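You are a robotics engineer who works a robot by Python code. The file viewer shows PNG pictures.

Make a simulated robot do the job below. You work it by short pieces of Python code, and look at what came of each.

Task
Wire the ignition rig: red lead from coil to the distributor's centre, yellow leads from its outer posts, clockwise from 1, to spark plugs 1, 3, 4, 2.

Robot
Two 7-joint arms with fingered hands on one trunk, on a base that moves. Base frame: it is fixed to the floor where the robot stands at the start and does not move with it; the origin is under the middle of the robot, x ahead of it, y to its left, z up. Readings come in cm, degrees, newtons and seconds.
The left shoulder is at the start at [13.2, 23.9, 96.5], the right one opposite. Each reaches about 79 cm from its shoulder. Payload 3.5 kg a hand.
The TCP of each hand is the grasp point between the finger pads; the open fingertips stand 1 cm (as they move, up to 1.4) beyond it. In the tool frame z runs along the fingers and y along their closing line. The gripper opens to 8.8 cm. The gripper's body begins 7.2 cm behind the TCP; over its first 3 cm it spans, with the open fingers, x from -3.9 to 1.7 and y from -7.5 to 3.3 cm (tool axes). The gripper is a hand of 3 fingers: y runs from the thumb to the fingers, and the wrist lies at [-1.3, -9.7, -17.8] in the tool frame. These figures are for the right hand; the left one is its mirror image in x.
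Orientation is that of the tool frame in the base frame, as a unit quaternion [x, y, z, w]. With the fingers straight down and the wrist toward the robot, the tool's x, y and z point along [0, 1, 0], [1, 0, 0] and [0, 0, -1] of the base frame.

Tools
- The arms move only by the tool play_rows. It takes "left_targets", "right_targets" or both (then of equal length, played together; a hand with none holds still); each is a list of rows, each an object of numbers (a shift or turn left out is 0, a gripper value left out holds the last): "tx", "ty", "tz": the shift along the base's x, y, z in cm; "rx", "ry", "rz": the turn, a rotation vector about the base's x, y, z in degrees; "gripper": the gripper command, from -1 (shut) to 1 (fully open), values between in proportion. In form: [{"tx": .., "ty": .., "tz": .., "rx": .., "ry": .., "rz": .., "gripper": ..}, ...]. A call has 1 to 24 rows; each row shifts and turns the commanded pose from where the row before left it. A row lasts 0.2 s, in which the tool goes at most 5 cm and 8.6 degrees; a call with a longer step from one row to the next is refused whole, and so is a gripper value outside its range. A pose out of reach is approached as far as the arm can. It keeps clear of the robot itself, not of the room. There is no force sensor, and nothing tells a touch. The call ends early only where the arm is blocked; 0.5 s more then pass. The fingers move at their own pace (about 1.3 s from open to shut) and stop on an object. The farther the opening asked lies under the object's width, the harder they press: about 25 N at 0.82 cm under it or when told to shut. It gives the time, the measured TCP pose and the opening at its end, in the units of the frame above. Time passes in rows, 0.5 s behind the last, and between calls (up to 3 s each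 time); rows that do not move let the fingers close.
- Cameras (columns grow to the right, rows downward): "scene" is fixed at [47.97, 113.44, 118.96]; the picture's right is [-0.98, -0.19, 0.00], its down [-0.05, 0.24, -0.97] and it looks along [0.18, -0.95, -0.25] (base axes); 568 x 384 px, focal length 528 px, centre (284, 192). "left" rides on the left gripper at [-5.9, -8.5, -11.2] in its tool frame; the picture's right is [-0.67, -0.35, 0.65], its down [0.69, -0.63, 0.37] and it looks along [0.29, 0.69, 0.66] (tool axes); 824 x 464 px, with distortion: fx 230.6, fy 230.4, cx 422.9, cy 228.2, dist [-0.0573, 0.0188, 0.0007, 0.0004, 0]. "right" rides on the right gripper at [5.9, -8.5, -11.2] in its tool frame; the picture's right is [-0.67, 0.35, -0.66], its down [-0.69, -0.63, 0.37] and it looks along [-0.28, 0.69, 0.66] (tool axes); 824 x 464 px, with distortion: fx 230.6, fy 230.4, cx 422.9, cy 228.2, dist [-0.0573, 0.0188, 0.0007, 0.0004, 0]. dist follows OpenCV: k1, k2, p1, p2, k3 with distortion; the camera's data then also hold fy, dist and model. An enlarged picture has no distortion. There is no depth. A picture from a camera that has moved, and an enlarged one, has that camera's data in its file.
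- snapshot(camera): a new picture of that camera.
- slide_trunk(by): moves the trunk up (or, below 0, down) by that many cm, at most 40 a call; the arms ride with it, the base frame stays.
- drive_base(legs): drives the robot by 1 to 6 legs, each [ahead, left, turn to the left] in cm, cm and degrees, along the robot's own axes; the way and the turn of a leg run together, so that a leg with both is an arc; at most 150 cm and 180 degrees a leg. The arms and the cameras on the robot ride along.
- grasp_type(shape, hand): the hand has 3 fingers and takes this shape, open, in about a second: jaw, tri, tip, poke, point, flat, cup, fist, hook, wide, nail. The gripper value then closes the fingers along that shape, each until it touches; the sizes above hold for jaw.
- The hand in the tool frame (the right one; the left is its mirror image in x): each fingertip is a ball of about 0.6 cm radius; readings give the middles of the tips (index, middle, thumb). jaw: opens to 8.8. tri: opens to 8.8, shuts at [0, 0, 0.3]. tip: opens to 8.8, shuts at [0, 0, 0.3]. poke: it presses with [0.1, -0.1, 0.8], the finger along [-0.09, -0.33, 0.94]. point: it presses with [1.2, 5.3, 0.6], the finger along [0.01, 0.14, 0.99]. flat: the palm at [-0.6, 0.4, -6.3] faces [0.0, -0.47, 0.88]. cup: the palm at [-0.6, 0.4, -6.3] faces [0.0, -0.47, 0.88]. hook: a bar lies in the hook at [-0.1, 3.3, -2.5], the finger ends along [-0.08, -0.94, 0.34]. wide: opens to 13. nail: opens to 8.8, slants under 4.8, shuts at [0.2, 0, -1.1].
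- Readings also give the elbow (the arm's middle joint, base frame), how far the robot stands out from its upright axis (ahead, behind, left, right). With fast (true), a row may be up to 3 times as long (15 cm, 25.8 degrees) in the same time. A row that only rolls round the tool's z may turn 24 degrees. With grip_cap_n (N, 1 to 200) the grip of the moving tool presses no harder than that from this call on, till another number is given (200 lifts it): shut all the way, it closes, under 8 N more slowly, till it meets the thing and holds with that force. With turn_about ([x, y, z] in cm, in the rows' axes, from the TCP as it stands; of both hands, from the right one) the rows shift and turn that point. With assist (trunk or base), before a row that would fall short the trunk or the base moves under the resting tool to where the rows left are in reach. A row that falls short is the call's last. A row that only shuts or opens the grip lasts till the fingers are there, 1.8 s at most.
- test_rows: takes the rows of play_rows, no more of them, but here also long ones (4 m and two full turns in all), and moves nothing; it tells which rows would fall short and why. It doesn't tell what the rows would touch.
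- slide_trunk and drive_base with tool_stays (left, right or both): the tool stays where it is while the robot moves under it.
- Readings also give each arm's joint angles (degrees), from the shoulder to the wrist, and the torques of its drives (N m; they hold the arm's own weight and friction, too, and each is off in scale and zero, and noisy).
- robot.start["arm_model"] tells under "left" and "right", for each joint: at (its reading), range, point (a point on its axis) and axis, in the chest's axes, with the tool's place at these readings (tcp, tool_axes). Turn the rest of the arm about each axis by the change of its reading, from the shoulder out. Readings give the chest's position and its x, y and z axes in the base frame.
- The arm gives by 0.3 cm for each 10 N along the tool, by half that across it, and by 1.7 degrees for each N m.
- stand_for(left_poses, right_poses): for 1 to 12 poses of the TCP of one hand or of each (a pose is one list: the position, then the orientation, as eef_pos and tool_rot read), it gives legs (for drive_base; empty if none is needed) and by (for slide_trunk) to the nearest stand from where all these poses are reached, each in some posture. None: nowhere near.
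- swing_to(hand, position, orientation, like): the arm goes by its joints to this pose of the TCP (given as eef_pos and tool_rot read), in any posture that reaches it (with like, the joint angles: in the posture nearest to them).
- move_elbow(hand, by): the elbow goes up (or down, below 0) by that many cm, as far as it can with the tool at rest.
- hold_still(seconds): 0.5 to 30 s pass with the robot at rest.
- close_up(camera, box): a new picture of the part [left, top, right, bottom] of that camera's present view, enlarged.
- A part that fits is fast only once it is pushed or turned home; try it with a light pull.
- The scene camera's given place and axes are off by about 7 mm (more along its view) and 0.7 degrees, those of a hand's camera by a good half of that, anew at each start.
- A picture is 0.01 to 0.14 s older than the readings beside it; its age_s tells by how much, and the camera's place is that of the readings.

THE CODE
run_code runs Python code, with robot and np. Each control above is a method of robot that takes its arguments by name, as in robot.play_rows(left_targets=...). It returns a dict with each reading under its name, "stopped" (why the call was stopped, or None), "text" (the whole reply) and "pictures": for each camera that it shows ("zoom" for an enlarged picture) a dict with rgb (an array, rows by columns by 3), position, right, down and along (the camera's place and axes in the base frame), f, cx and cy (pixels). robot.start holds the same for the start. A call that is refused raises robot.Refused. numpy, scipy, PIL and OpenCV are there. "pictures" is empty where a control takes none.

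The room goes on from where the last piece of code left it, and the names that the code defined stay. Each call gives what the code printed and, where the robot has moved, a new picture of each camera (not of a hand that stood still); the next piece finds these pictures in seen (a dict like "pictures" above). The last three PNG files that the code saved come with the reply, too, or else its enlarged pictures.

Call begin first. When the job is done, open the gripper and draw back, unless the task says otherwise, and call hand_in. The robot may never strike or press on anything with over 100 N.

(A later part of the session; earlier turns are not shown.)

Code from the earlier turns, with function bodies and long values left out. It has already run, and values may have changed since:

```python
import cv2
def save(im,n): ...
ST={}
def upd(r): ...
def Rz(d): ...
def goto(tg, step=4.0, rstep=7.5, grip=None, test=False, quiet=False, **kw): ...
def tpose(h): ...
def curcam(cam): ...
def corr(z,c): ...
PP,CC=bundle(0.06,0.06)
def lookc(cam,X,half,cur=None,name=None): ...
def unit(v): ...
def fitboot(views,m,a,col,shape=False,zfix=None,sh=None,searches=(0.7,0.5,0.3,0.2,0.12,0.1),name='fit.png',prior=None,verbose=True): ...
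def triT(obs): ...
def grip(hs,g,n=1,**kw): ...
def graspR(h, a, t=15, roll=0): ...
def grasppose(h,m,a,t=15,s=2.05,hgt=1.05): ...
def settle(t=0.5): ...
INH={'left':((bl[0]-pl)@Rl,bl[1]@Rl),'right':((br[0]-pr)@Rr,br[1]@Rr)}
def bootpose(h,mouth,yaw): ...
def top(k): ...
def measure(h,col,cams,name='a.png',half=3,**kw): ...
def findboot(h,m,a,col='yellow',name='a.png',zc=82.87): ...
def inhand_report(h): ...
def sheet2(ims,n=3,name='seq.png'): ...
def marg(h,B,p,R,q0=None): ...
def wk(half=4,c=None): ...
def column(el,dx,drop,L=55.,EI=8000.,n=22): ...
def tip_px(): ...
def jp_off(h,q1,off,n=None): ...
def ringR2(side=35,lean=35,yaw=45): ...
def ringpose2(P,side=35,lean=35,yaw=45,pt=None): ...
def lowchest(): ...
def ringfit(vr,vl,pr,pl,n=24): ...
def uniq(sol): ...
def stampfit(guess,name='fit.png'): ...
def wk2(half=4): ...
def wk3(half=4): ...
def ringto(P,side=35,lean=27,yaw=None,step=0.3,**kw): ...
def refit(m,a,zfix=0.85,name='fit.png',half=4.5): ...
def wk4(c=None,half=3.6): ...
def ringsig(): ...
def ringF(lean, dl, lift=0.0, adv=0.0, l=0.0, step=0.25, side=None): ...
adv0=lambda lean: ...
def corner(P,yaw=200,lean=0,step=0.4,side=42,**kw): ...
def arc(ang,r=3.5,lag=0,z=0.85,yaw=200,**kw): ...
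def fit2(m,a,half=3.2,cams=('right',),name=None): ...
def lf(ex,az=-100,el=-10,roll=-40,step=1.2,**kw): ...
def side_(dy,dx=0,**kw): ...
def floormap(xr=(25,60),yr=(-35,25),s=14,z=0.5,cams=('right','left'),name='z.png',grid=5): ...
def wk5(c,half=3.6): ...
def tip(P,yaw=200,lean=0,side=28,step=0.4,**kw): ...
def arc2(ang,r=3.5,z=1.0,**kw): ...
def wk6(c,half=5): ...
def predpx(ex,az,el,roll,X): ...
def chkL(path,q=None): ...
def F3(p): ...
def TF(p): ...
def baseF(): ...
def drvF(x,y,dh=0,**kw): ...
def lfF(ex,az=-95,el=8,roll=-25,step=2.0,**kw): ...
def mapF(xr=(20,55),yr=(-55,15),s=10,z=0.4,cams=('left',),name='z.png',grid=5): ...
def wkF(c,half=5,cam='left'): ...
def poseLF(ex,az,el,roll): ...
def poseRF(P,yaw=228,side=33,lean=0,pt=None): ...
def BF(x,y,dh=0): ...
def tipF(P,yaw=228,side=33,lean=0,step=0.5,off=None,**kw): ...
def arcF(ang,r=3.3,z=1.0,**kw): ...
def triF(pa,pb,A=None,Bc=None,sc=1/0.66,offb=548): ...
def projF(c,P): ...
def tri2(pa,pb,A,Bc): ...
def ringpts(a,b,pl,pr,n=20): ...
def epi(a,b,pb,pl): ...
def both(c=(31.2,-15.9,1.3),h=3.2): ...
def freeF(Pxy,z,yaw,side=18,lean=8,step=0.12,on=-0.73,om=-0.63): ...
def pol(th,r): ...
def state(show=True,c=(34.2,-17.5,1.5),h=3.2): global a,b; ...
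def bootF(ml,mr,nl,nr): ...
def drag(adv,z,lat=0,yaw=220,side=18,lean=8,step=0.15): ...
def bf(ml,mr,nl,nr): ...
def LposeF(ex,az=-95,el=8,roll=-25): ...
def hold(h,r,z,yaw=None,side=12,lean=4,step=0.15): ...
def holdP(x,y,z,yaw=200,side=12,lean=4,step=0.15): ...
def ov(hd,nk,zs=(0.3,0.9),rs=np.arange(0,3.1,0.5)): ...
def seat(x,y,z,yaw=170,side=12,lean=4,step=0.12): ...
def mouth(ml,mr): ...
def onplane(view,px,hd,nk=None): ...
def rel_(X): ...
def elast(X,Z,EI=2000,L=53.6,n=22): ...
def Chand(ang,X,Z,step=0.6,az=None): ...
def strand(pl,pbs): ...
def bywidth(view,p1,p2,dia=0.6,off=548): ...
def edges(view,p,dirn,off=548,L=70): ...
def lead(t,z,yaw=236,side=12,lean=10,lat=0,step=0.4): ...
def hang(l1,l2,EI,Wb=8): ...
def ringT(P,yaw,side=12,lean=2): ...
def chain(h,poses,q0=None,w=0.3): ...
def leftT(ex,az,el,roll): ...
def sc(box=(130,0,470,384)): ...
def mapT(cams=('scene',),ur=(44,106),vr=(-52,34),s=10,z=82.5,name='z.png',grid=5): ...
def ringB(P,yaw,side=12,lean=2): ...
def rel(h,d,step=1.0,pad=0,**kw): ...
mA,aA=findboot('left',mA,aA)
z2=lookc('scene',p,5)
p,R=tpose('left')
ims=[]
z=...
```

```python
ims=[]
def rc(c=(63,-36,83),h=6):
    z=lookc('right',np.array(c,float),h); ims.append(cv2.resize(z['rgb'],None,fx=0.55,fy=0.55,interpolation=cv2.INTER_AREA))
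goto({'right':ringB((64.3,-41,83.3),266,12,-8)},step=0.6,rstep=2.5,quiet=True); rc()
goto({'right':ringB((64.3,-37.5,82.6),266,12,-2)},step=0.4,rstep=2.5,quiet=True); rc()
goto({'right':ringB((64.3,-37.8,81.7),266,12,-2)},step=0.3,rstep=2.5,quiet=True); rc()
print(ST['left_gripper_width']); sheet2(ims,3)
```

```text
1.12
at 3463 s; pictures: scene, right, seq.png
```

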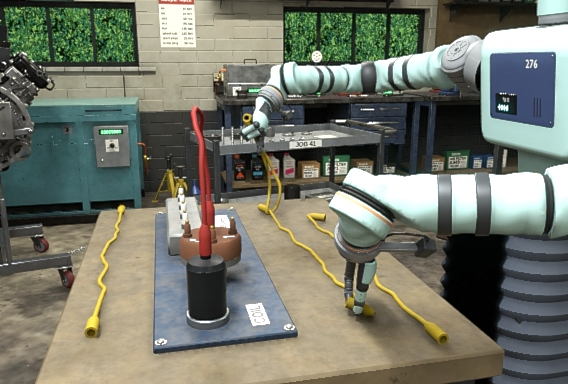

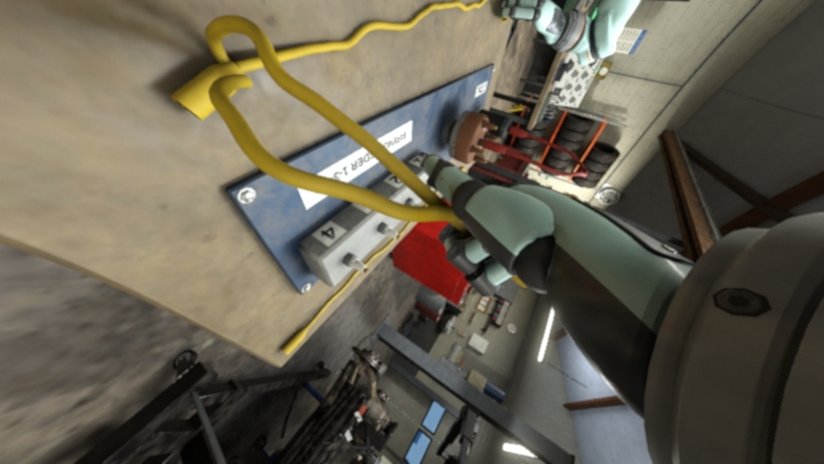

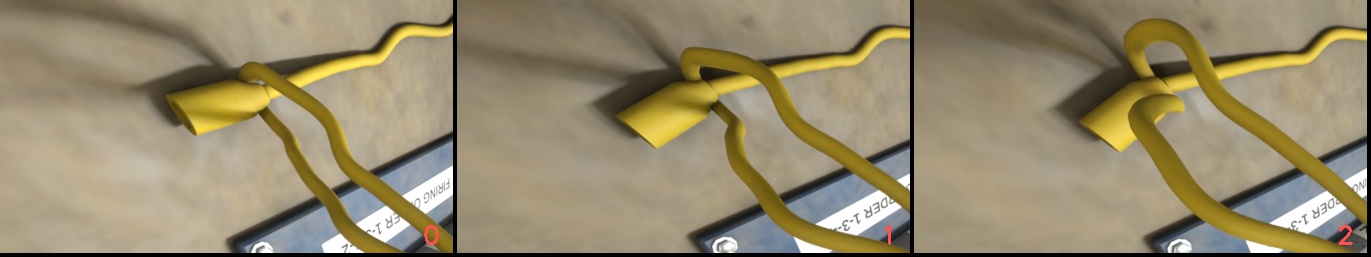

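```python
ims=[]
for i in range(3):
    rel('left',(0,2.4,0),step=0.5); rc()
print(ST['left_gripper_width'],tpose('left')[0]); sheet2(ims,3)
```

```text
1.12 [62.84 25.15 83.74]
at 3467 s; pictures: scene, left, seq.png
```

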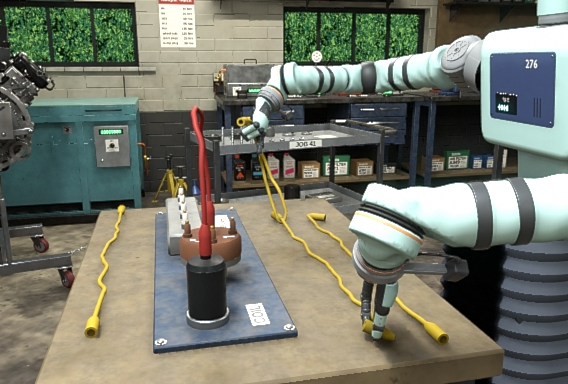

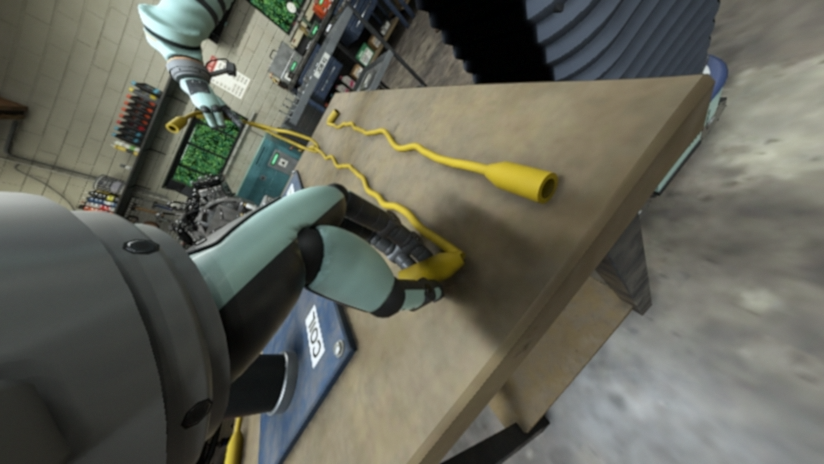

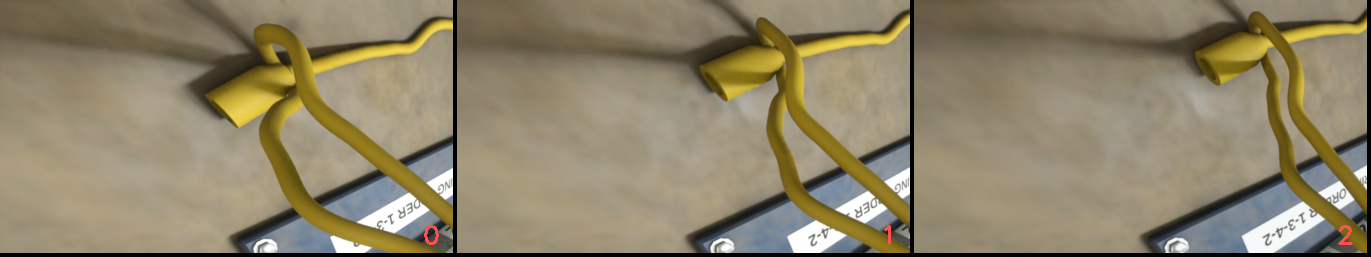

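```python
goto({'right':ringB((64,-33,83.0),266,12,-4)},step=0.6,rstep=2.5,quiet=True)
grip('left',-0.25,3); rel('left',(0,0,4),step=1); settle()
p,R=tpose('left'); mA,aA=findboot('left',p+R@np.array([1.9,0,0])*[1,1,0]+[0,0,82.9-p[2]],R[:,0]*[1,1,0])
z=lookc('left',p-[0,0,4.5],4); save(z['rgb'],'b.png')
```

```text
mouth [64.68 24.63 82.89] axis [0.938, -0.346, 0.001] n [66] med 0.005 sd [0.012, 0.012, 0.015, 0.004, 0.006] 
  on table [64.69 24.62 82.87]
at 3473 s; pictures: scene, right, left, a.png, b.png
```

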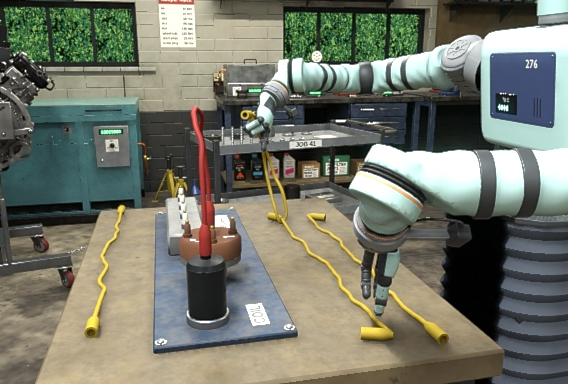

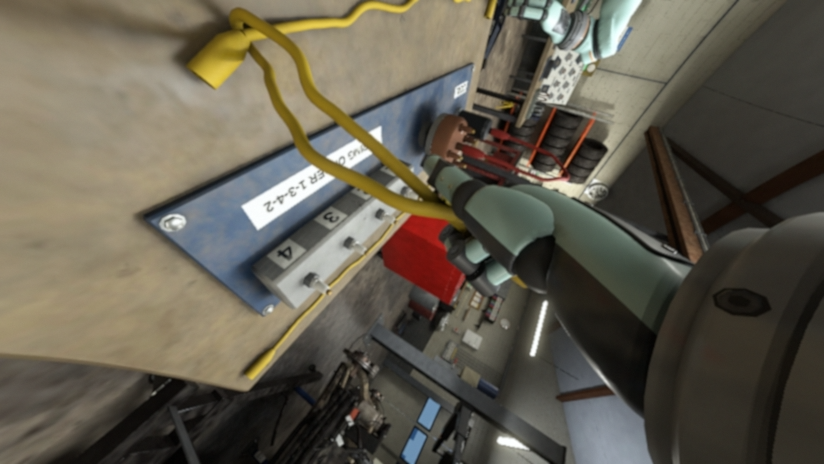

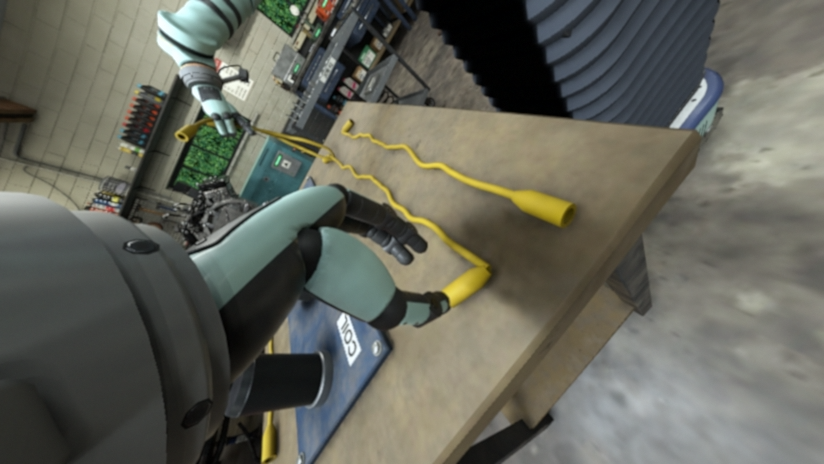

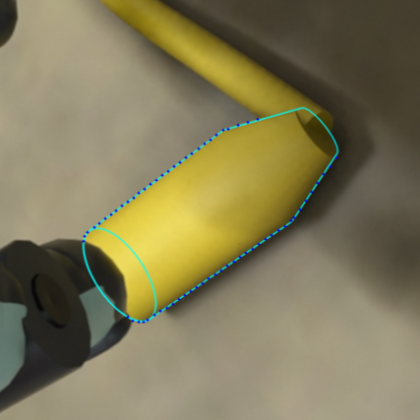

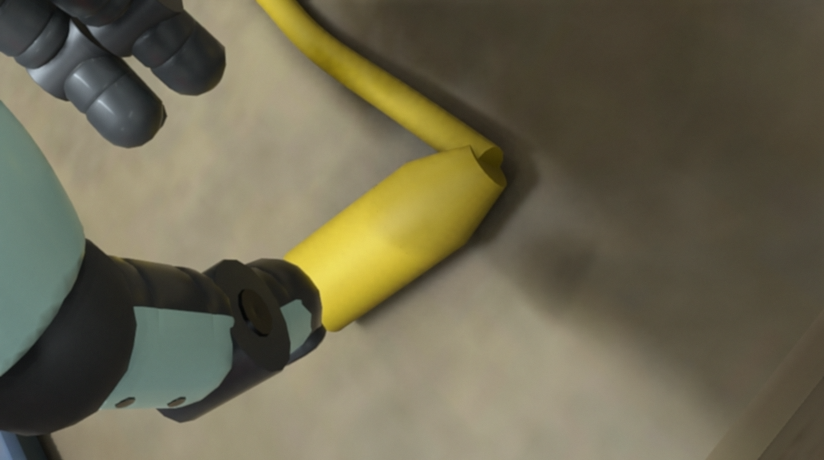

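```python
def pick(h,m,a,t=3,s=1.8,hgt=1.2,cap=6,pre=2.0):
    p,R=grasppose(h,m,a,t=t,s=s,hgt=hgt)
    goto({h:(p+[0,0,pre],R)},step=1.5,rstep=5,quiet=True); goto({h:(p,R)},step=0.6,quiet=True); settle()
    e=p-tpose(h)[0]
    if np.abs(e).max()>0.1:
        goto({h:(p+0.6*e,R)},step=0.3,quiet=True)
    print('err',np.round(tpose(h)[0]-p,2))
    grip(h,-0.5,2,grip_cap_n=cap); grip(h,-1,3)
    pp,RR=tpose(h); INH[h]=((np.array(m)-pp)@RR,unit([a[0],a[1],0])@RR)
    print('w',ST[h+'_gripper_width'],ST[h+'_fingertips'],'INH',INH[h])
pick('left',mA,aA)
rel('left',(0,0,1.0),step=0.5)
measure('left','yellow',['left','scene']); inhand_report('left')
```

```text
err [ 0.02 -0.03 -0.18]
w 1.13 [[-0.46, 1.2, 0.44], [0.99, 1.22, 0.45], [-0.06, -1.25, 0.31]] INH (array([ 1.76, -0.03,  0.24]), array([1.  , 0.  , 0.06]))
mouth [64.55 25.28 84.27] axis [0.955, -0.296, 0.03] n [30, 54] med 0.008 sd [0.006, 0.021, 0.015, 0.008, 0.006] 
left in hand (array([ 1.47, -0.71, -0.03]), array([ 1.  , -0.05,  0.02]))
   (s, outward offset) idx/mid/thumb [(2.02, -0.5), (0.58, -0.48), (1.5, -0.36)] t=1 w 1.09 [[-0.46, 1.2, 0.44], [0.99, 1.22, 0.45], [-0.06, -1.25, 0.31]]
at 3479 s; pictures: scene, left, a.png
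```

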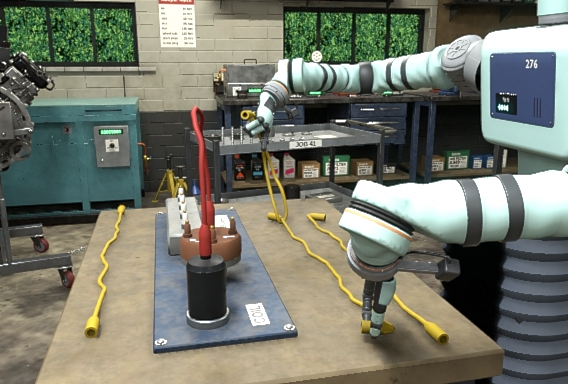

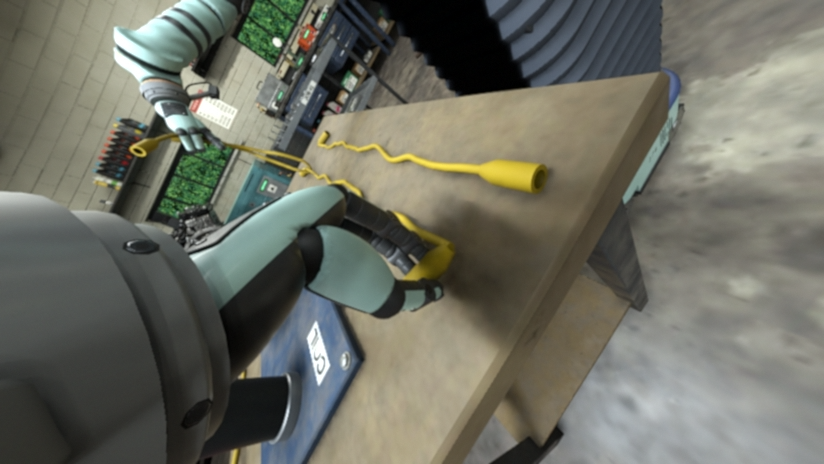

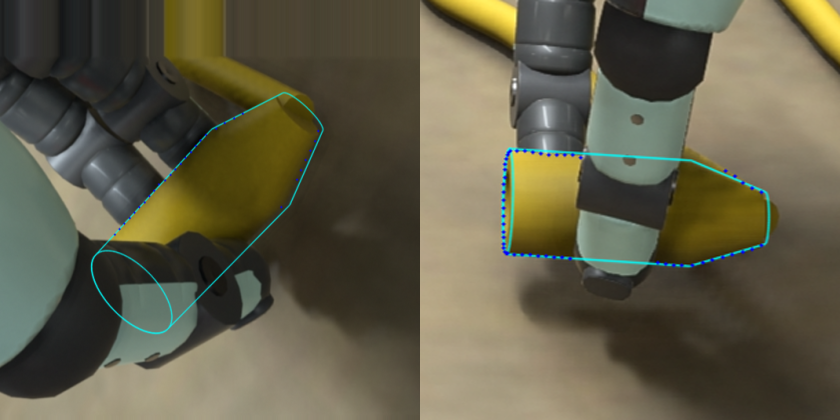

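```python
ims=[]
p,R=tpose('left')
goto({'left':(p+[0,-23,0],R),'right':ringB((64,-55,83.3),266,12,-2)},step=1.5,rstep=2.5,quiet=True); rc((64,-53,83),7)
goto({'right':ringB((64,-53,76.5),266,12,0)},step=0.7,rstep=2.5,quiet=True); rc((64,-53,82),7)
print(ST['left_gripper_width'],np.round(ST['right_joint angles'])); sheet2(ims,2)
```

```text
1.09 [  34.   74.  -26.   75.  125.  -52. -109.]
at 3486 s; pictures: scene, right, left, seq.png
```

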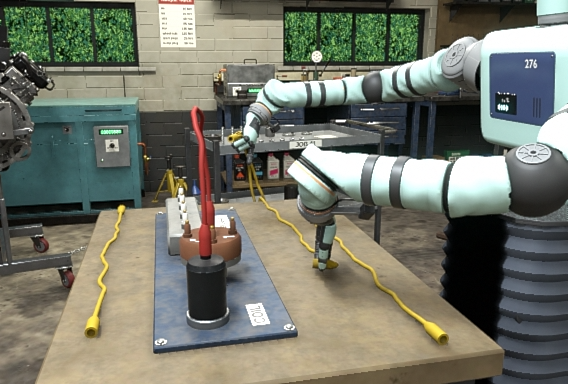

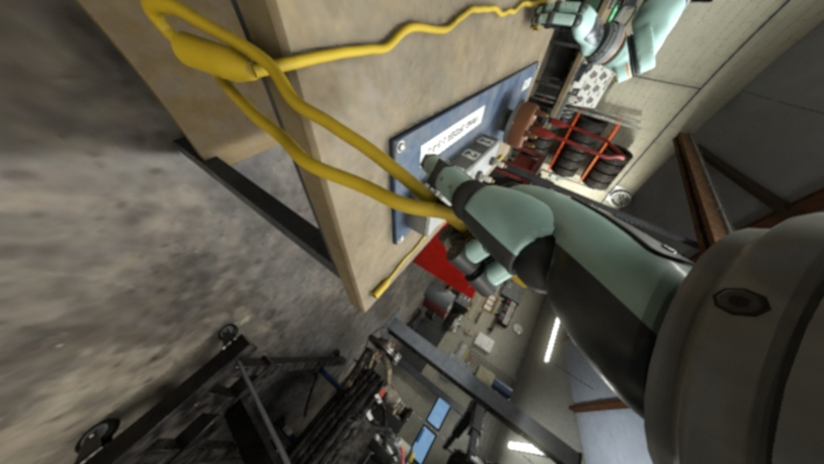

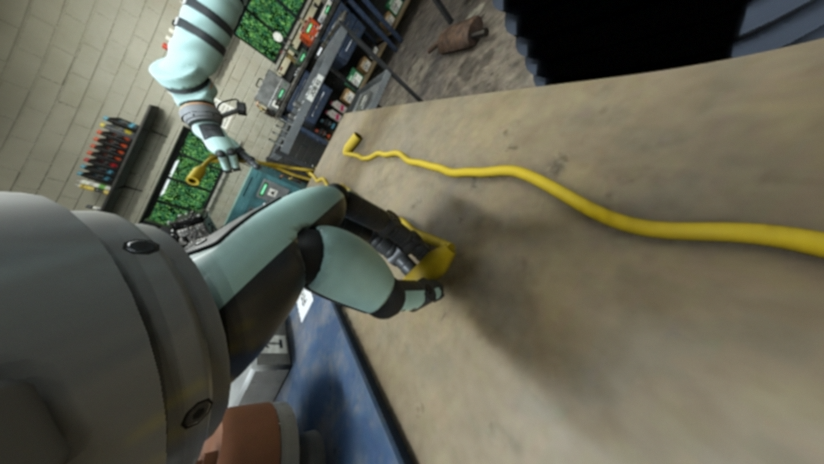

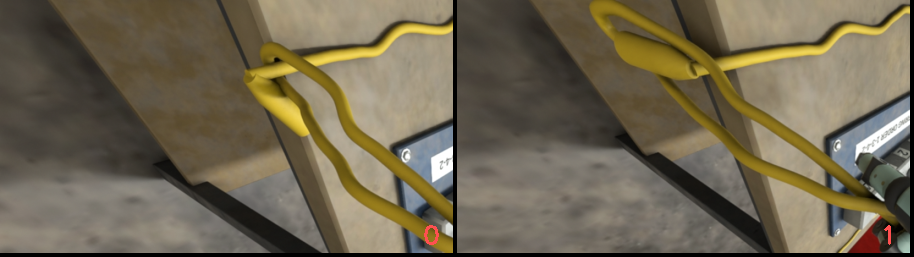

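```python
ims=[]
goto({'right':ringB((64,-53,73.5),266,12,0)},step=0.7,rstep=2.5,quiet=True); rc((64,-53,81),7)
goto({'right':ringB((64,-57,73.5),266,12,0)},step=0.5,rstep=2.5,quiet=True); rc((64,-53,81),7)
goto({'right':ringB((64,-61,73.5),266,12,0)},step=0.5,rstep=2.5,quiet=True); rc((64,-53,81),8)
print(ST['left_gripper_width'],np.round(ST['right_joint angles'])); sheet2(ims,3)
```

```text
1.29 [  37.   68.  -20.   52.  133.  -66. -125.]
at 3494 s; pictures: scene, right, seq.png
```

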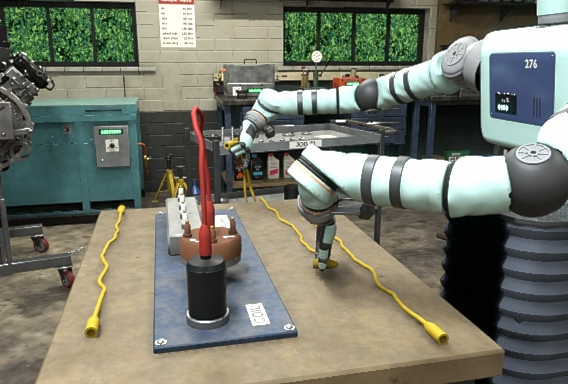

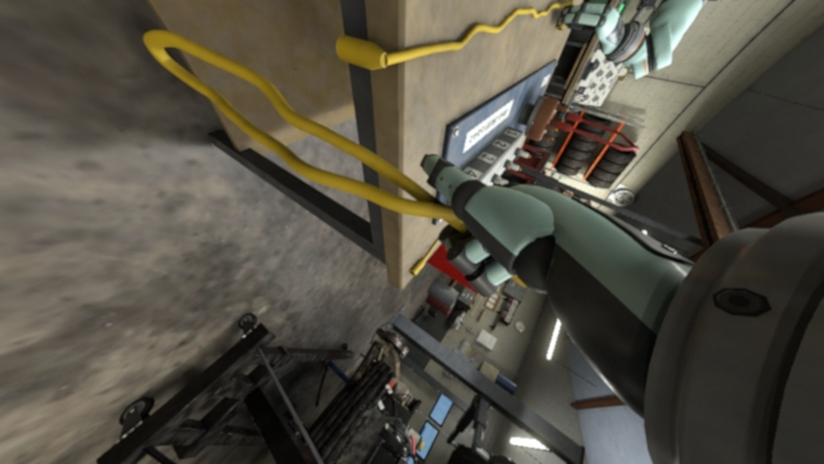

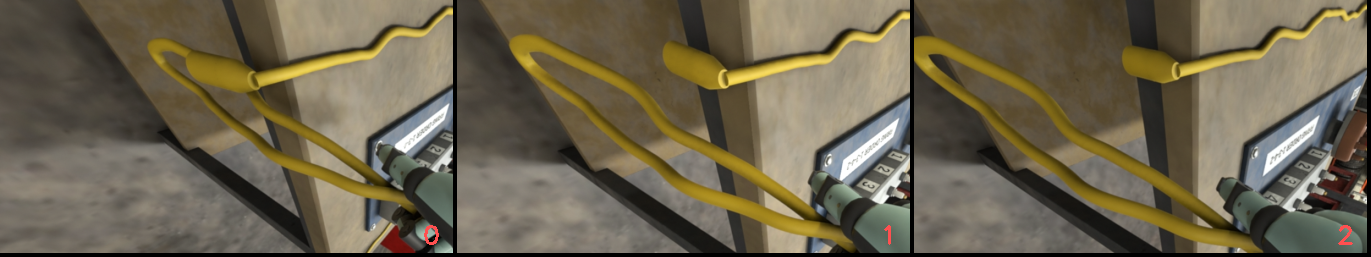

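```python
ims=[]
p,R=tpose('left')
for dv,ang in [(5,20),(9,45),(13,70)]:
    goto({'left':(p+[0.1*dv,dv,0.3],Rz(ang)@R)},step=0.8,rstep=4,quiet=True); rc((64,-47,82),7); print(ST['left_gripper_width'])
sheet2(ims,3)
```

```text
1.22
1.16
1.16
at 3500 s; pictures: scene, left, seq.png
```

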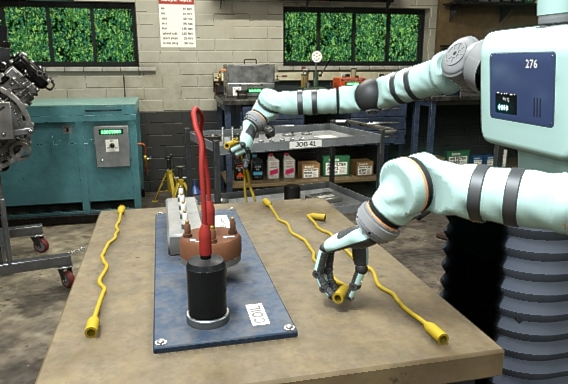

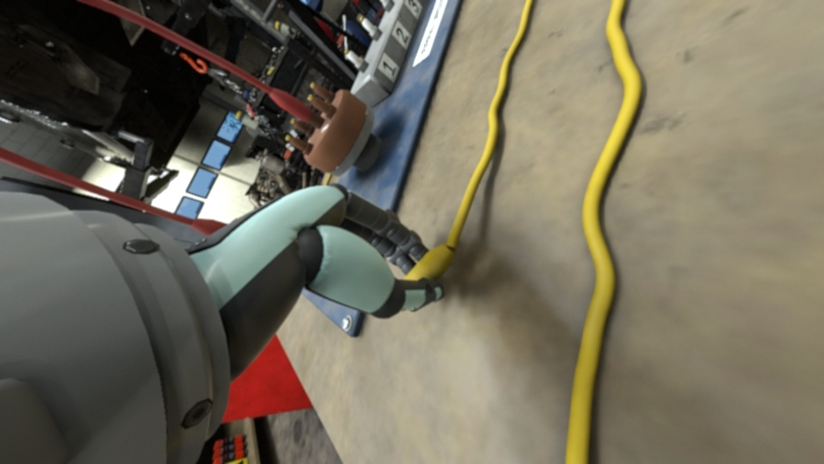

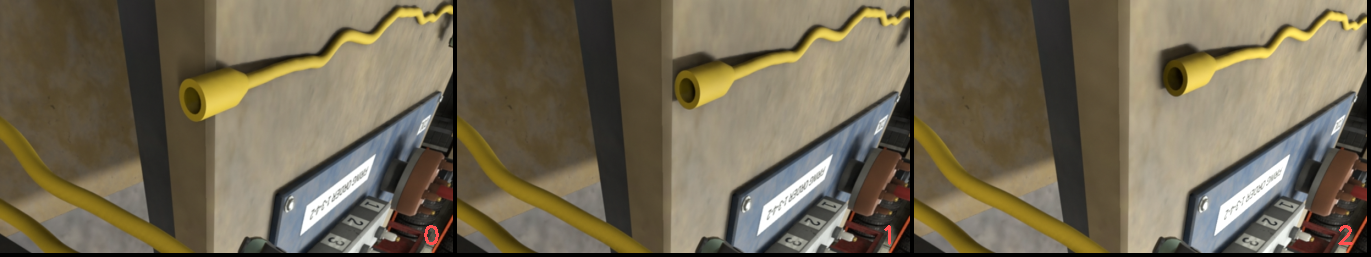

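```python
goto({'left':(p+[3,19,0.0],Rz(108)@R)},step=1.0,rstep=5,quiet=True)
p1,R1=tpose('left'); goto({'left':(np.array([p1[0],p1[1],83.15]),R1)},step=0.5,quiet=True)
grip('left',-0.2,3); rel('left',(0,0,14),step=2)
goto({'right':ringB((64,-58,92),266,12,0)},step=2,rstep=2.5)
mapT(('scene','left'),ur=(44,80),vr=(-52,34))
```

```text
right at [ 72.27 -56.56 110.14] err [-0.05 -0.04 -0.26] rot err 0.30 q [  49.   83.  -24.   66.  136.  -74. -100.] elb [ 31. -56. 118.] w 0.0
at 3509 s; pictures: scene, right, left, z.png
```

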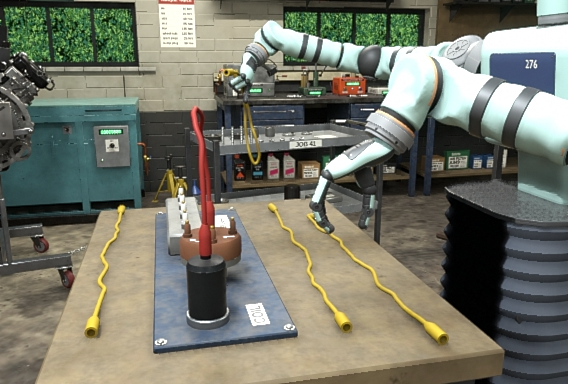

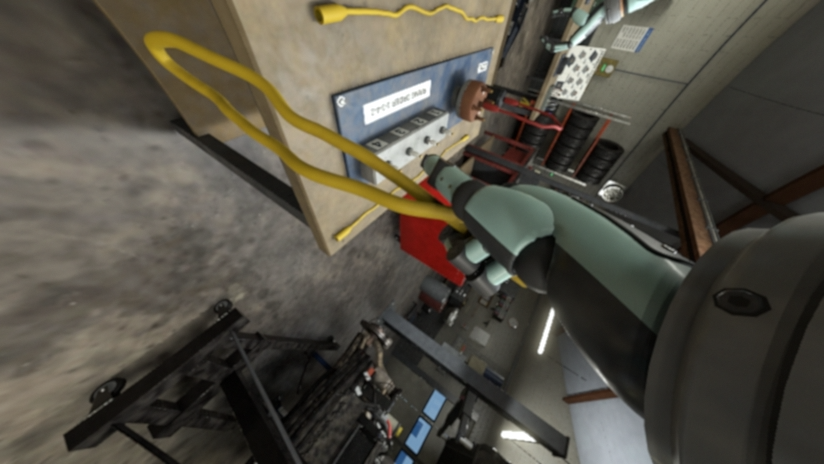

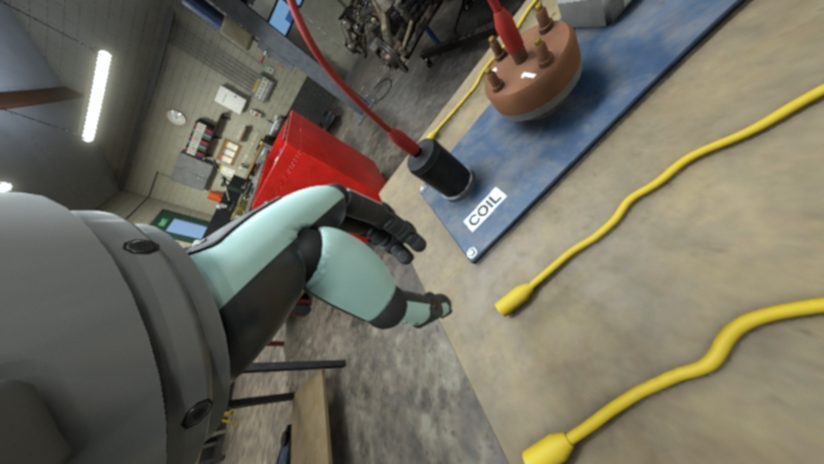

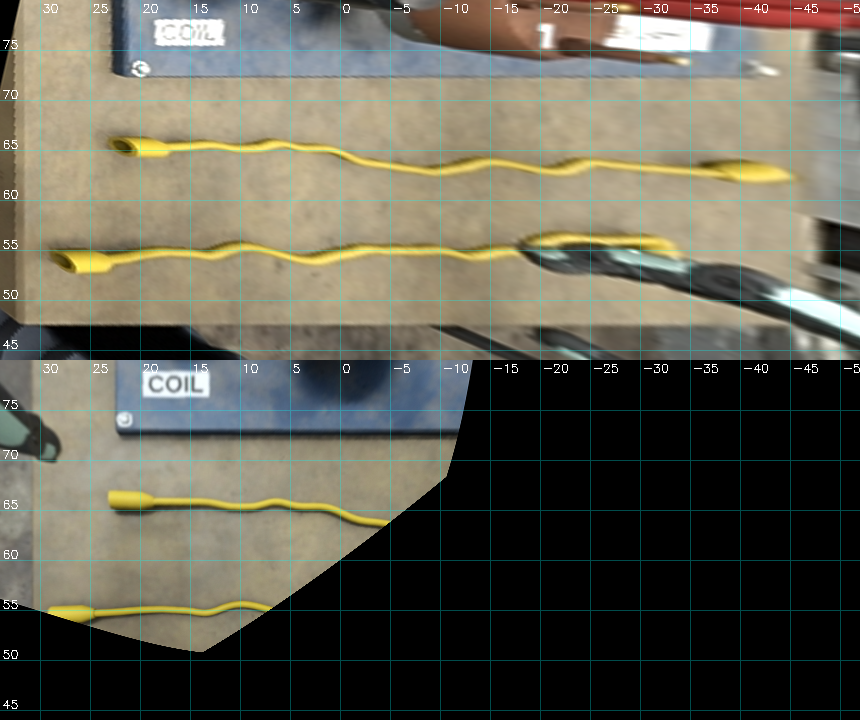

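```python
goto({'right':ringB((60,-35,90),268,12,0)},step=2.5,rstep=3,quiet=True)
goto({'right':ringB((59,-14,83.2),270,12,0),'left':(np.array([62,16,108.]),graspR('left',[0,1,0],0))},step=2,rstep=4)
settle(1)
```

```text
right at [ 67.27 -12.22 101.57] err [ 0.07 -0.27 -0.03] rot err 0.45 q [ 63.  50. -50. 116.  64. -72. -16.] elb [ 43. -45. 110.] w 0.0
left at [ 62.17  16.2  107.81] err [ 0.17  0.2  -0.19] rot err 0.43 q [  66.   64.  -38.  121.   97. -114.   99.] elb [ 40.  41. 116.] w 3.3
at 3517 s; pictures: scene, right, left
```

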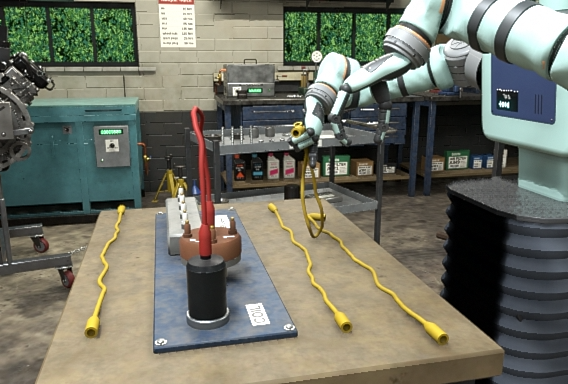

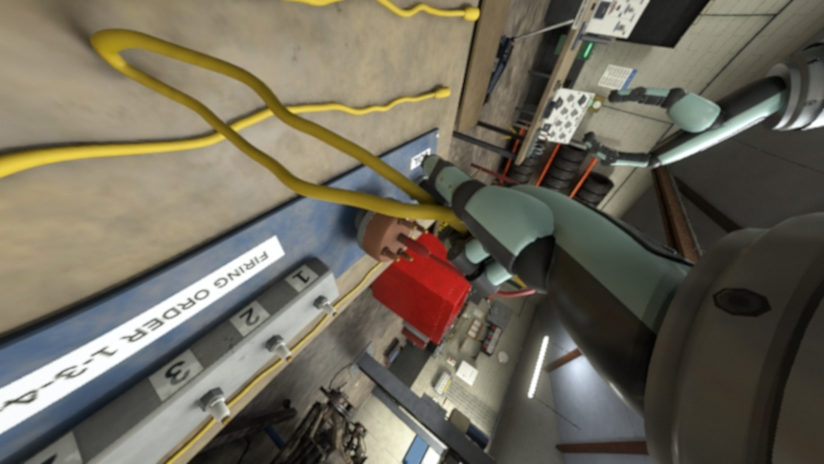

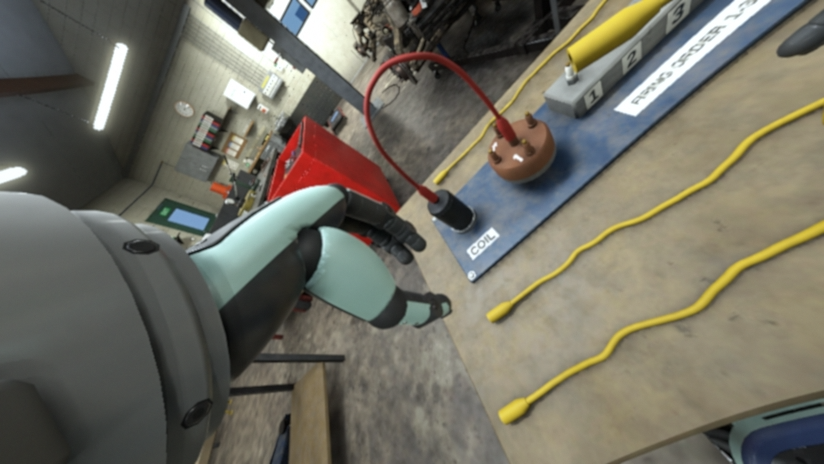

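```python
Sv=corr(curcam('scene'),CC['scene']); Lv=corr(curcam('left'),CC['left'])
X,e=triT([(Sv,np.array([297,131.])),(Lv,np.array([573,58.]))]); print(X,e)
vs=[lookc('left',X+[0,-2,0],4),lookc('scene',X,4)]
mB,aB=fitboot(vs,X,unit([0.1,1,0]),'yellow',searches=(1.0,0.7,0.5,0.3,0.2,0.12,0.1))
z=lookc('scene',tpose('right')[0]+[-2,0,0],9); save(z['rgb'],'b.png')
```

```text
[ 66.91  -0.53 106.96] [0.05 0.05]
mouth [ 67.12  -0.54 106.67] axis [0.469, 0.883, -0.013] n [72, 53] med 0.025 sd [0.008, 0.007, 0.007, 0.007, 0.006]
at 3517 s; pictures: fit.png, b.png
```

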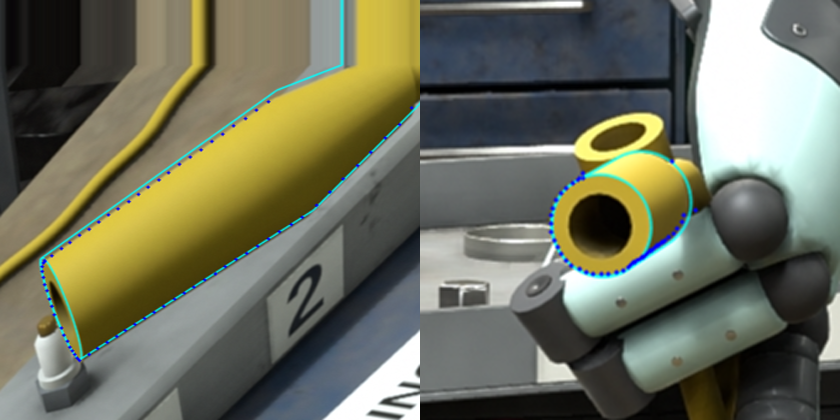

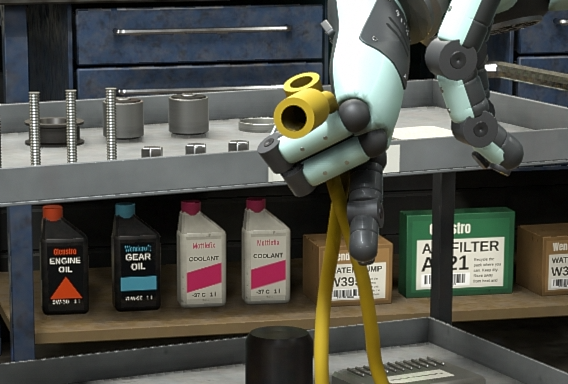

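```python
def airp(h,m,a,s=1.8,zt=0.2,t=3):
    R=graspR(h,a,t); return np.array(m)-s*unit(a)-zt*R[:,2],R
p,R=airp('left',mB,aB)
chain('left',[(p+[0,0,4],R),(p,R)])
goto({'left':(p+[0,3,5],R)},step=2,rstep=4,quiet=True); goto({'left':(p+[0,0,3.5],R)},step=1,rstep=4); settle()
vs=[lookc('left',mB-2*aB,3.5),lookc('scene',mB,4)]
mB,aB=fitboot(vs,mB,aB,'yellow',searches=(0.7,0.5,0.3,0.2,0.12,0.1))
```

```text
[ 66.  -2. 111.] [99, 46, -68, 98, 97, -86, 73] 0.0 m 46
[ 66.  -2. 107.] [94, 45, -69, 100, 91, -84, 74] 0.0 m 44
left at [ 66.29  -2.25 110.37] err [ 0.02 -0.11 -0.02] rot err 0.04 q [  81.   34.  -42.   98.   92. -112.   75.] elb [ 49.  27. 115.] w 3.3
mouth [ 67.15  -0.59 106.63] axis [0.522, 0.846, -0.108] n [62, 62] med 0.016 sd [0.01, 0.013, 0.01, 0.004, 0.005]
at 3521 s; pictures: scene, left, fit.png
```

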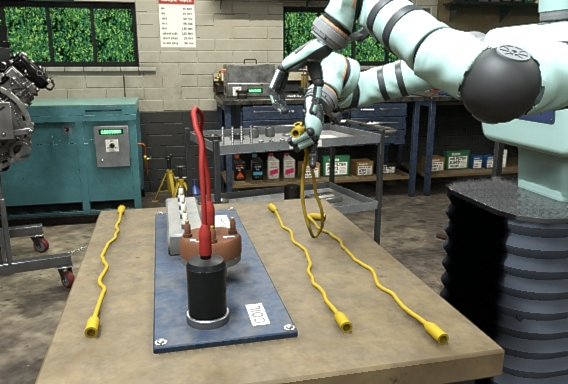

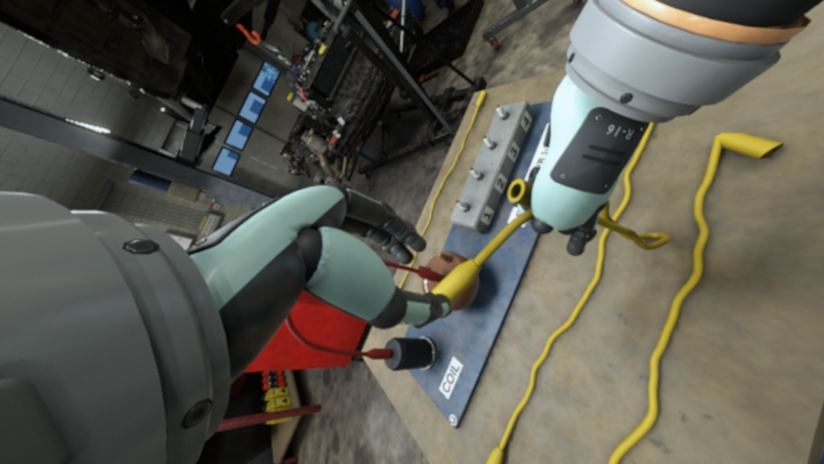

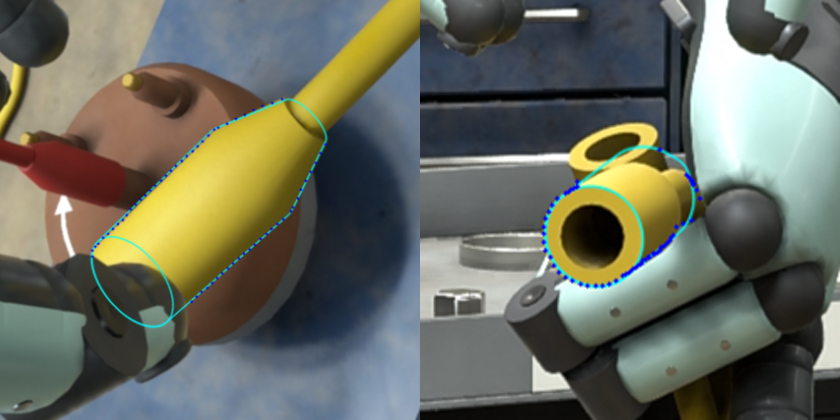

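```python
aB=unit([0.51,0.86,-0.03])
p,R=airp('left',mB,aB,s=1.85,zt=0.25,t=4)
goto({'left':(p,R)},step=0.6); settle()
print('err',tpose('left')[0]-p)
grip('left',-0.5,2,grip_cap_n=6); grip('left',-1,3)
pp,RR=tpose('left'); INH['left']=((mB-pp)@RR,aB@RR); print(ST['left_gripper_width'],ST['left_fingertips'],INH['left'])
measure('left','yellow',['left','scene']); inhand_report('left')
```

```text
left at [ 66.15  -2.07 106.92] err [-0.05  0.13 -0.01] rot err 0.30 q [  76.   33.  -43.   99.   87. -108.   71.] elb [ 48.  27. 113.] w 3.3
err [-0.06  0.13 -0.  ]
1.15 [[-0.55, 1.18, 0.3], [0.91, 1.19, 0.28], [-0.04, -1.29, 0.3]] (array([1.76, 0.12, 0.42]), array([1. , 0. , 0.1]))
mouth [ 67.04  -0.36 106.59] axis [0.494, 0.868, -0.046] n [41, 52] med 0.014 sd [0.008, 0.015, 0.007, 0.006, 0.007] 
left in hand (array([ 1.9 , -0.09,  0.47]), array([ 0.99, -0.02,  0.11]))
   (s, outward offset) idx/mid/thumb [(2.47, -0.11), (1.02, 0.08), (1.92, -0.04)] t=6 w 1.15 [[-0.55, 1.18, 0.3], [0.91, 1.19, 0.28], [-0.04, -1.29, 0.3]]
at 3525 s; pictures: scene, left, a.png
```

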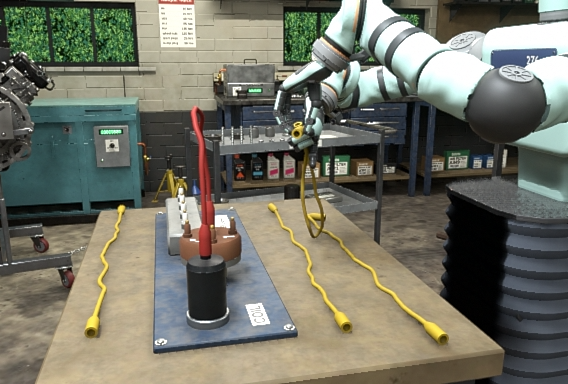

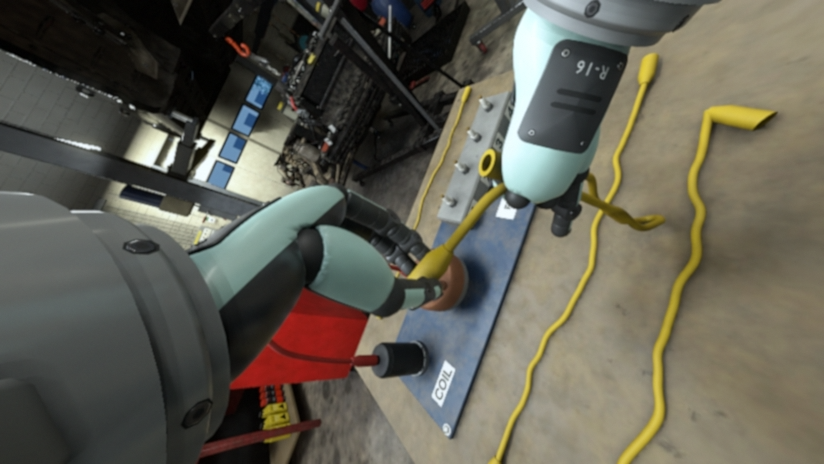

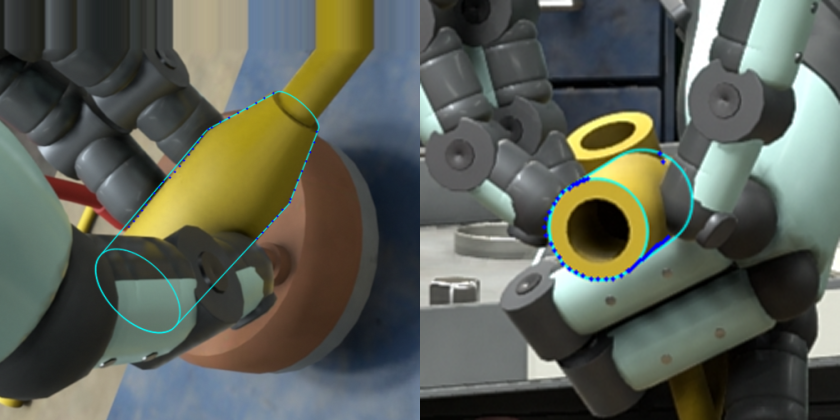

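```python
ims=[]
for g in (-0.6,-0.1,0.4,1.0):
    grip('right',g,3); sc((180,60,440,384))
print(ST['left_gripper_width']); sheet2(ims,4)
```

```text
1.27
at 3531 s; pictures: scene, right, seq.png
```

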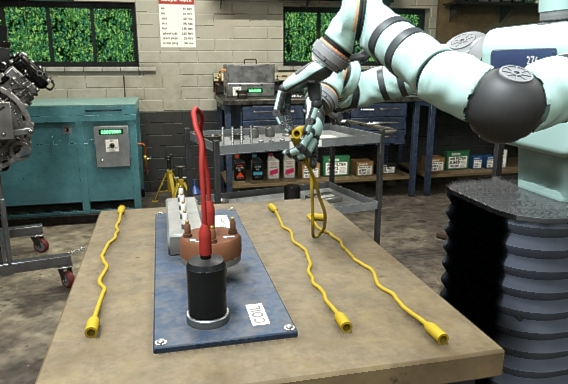

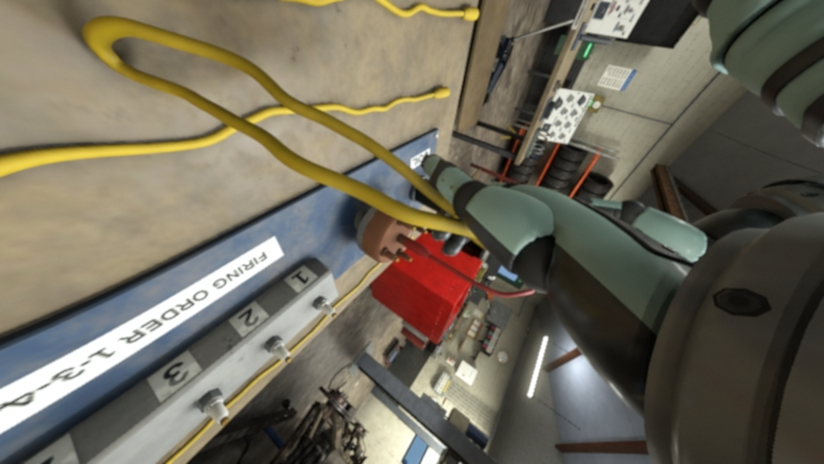

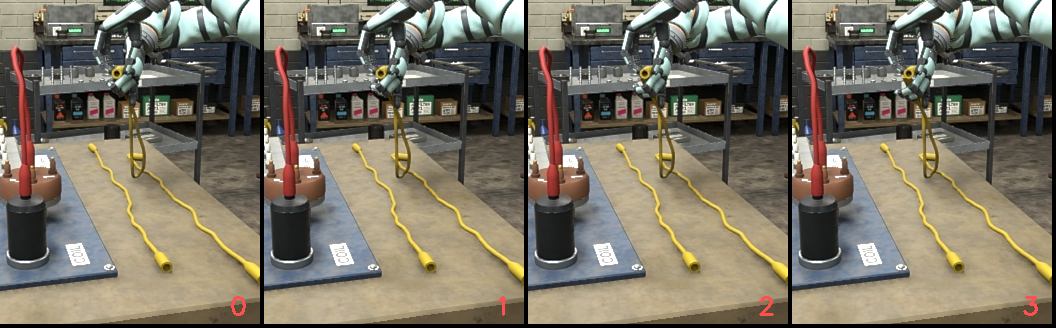

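```python
ims=[]
p,R=tpose('right'); d=R@np.array([0,0.6,-0.8]); print(R.round(2),d)
def lc(c,h=14):
    z=lookc('left',np.array(c,float),h); ims.append(cv2.resize(z['rgb'],None,fx=0.6,fy=0.6,interpolation=cv2.INTER_AREA))
lc((62,-14,98))
rel('right',d*4,step=0.8); lc((62,-14,98))
rel('right',d*4,step=0.8); lc((62,-14,98))
print(ST['left_gripper_width']); sheet2(ims,3)
```

```text
[[-0.61  0.01  0.79]
 [-0.19  0.97 -0.15]
 [-0.77 -0.24 -0.59]] [-0.63  0.7   0.33]
1.19
at 3534 s; pictures: scene, right, seq.png
```

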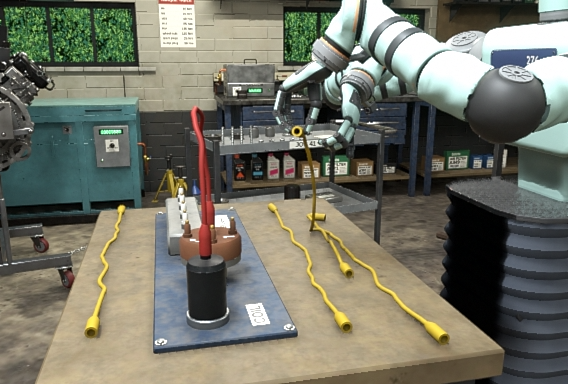

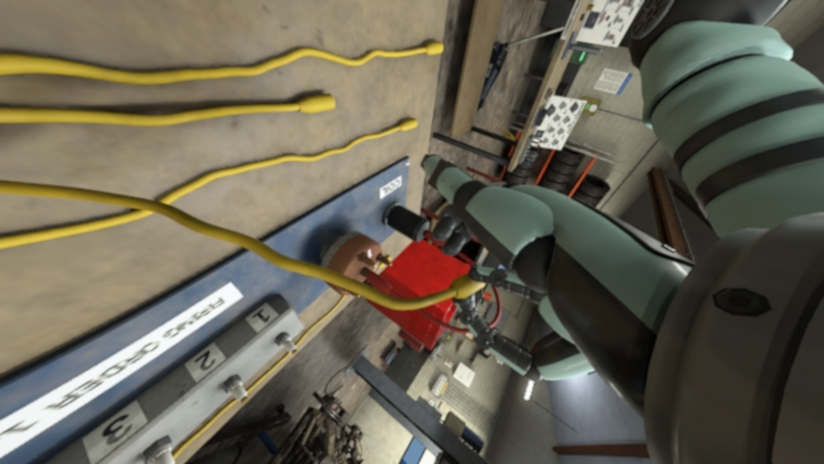

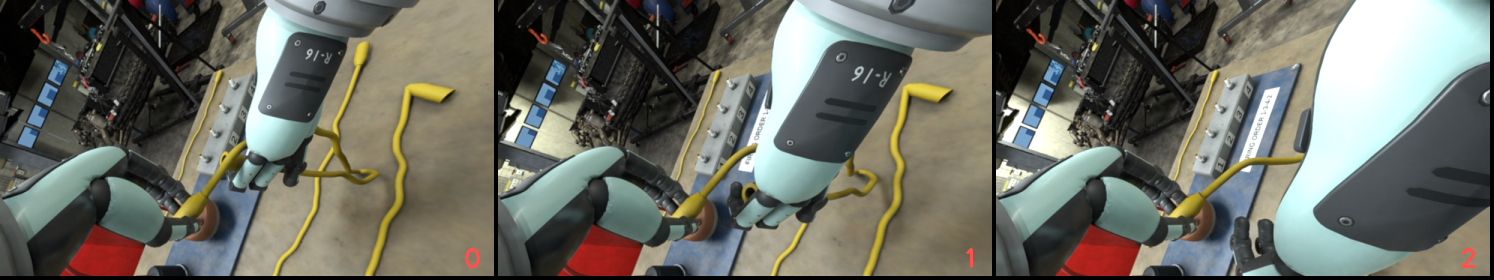

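```python
rel('right',(-7,-5,1),step=1.5); rel('right',(-2,-16,4),step=2.5)
upd(robot.grasp_type(shape='jaw',hand='right'))
print(tpose('right')[0],np.round(ST['right_joint angles']))
measure('left','yellow',['left','scene']); inhand_report('left')
for B in [(13,-3.8,0),(17,-4,0),(18,-8,0)]:
    print(B,[marg('left',B,*bootpose('left',top('dL')+[0,0,hz],42),ST['left_joint angles']) for hz in (6,0)])
```

```text
!! ['right hand out of reach, approached as far as the arm can: row 3 (row 3: joint 4, 6 at its end (1 is at the shoulder); short by 2.5 cm and 0.0 degrees)']
STOPPED short
[ 54.68 -15.81 106.33] [  36.    3.   -5.  144.   98. -164.   -1.]
mouth [ 67.09  -0.3  107.24] axis [0.468, 0.786, 0.404] n [39, 67] med 0.018 sd [0.008, 0.016, 0.009, 0.004, 0.004] 
left in hand (array([ 2.  , -0.07, -0.18]), array([ 0.94,  0.  , -0.34]))
   (s, outward offset) idx/mid/thumb [(2.53, 0.36), (1.21, -0.08), (2.07, 0.14)] t=-20 w 1.13 [[-0.51, 1.12, 0.32], [0.89, 1.19, 0.31], [0.01, -1.25, 0.38]]
(13, -3.8, 0) [([39, 6, -13, 67, 57, 17, 49], np.float64(0.0), 29), ([43, 12, -30, 53, 54, 36, 58], np.float64(0.0), 35)]
(17, -4, 0) [([29, -1, -5, 80, 48, 7, 52], np.float64(0.0), 22), ([32, 10, -24, 68, 55, 29, 51], np.float64(0.0), 33)]
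(18, -8, 0) [([26, 4, -5, 84, 48, 5, 57], np.float64(0.0), 27), ([29, 15, -22, 73, 54, 26, 56], np.float64(0.0), 38)]
at 3541 s; pictures: scene, right, a.png
```

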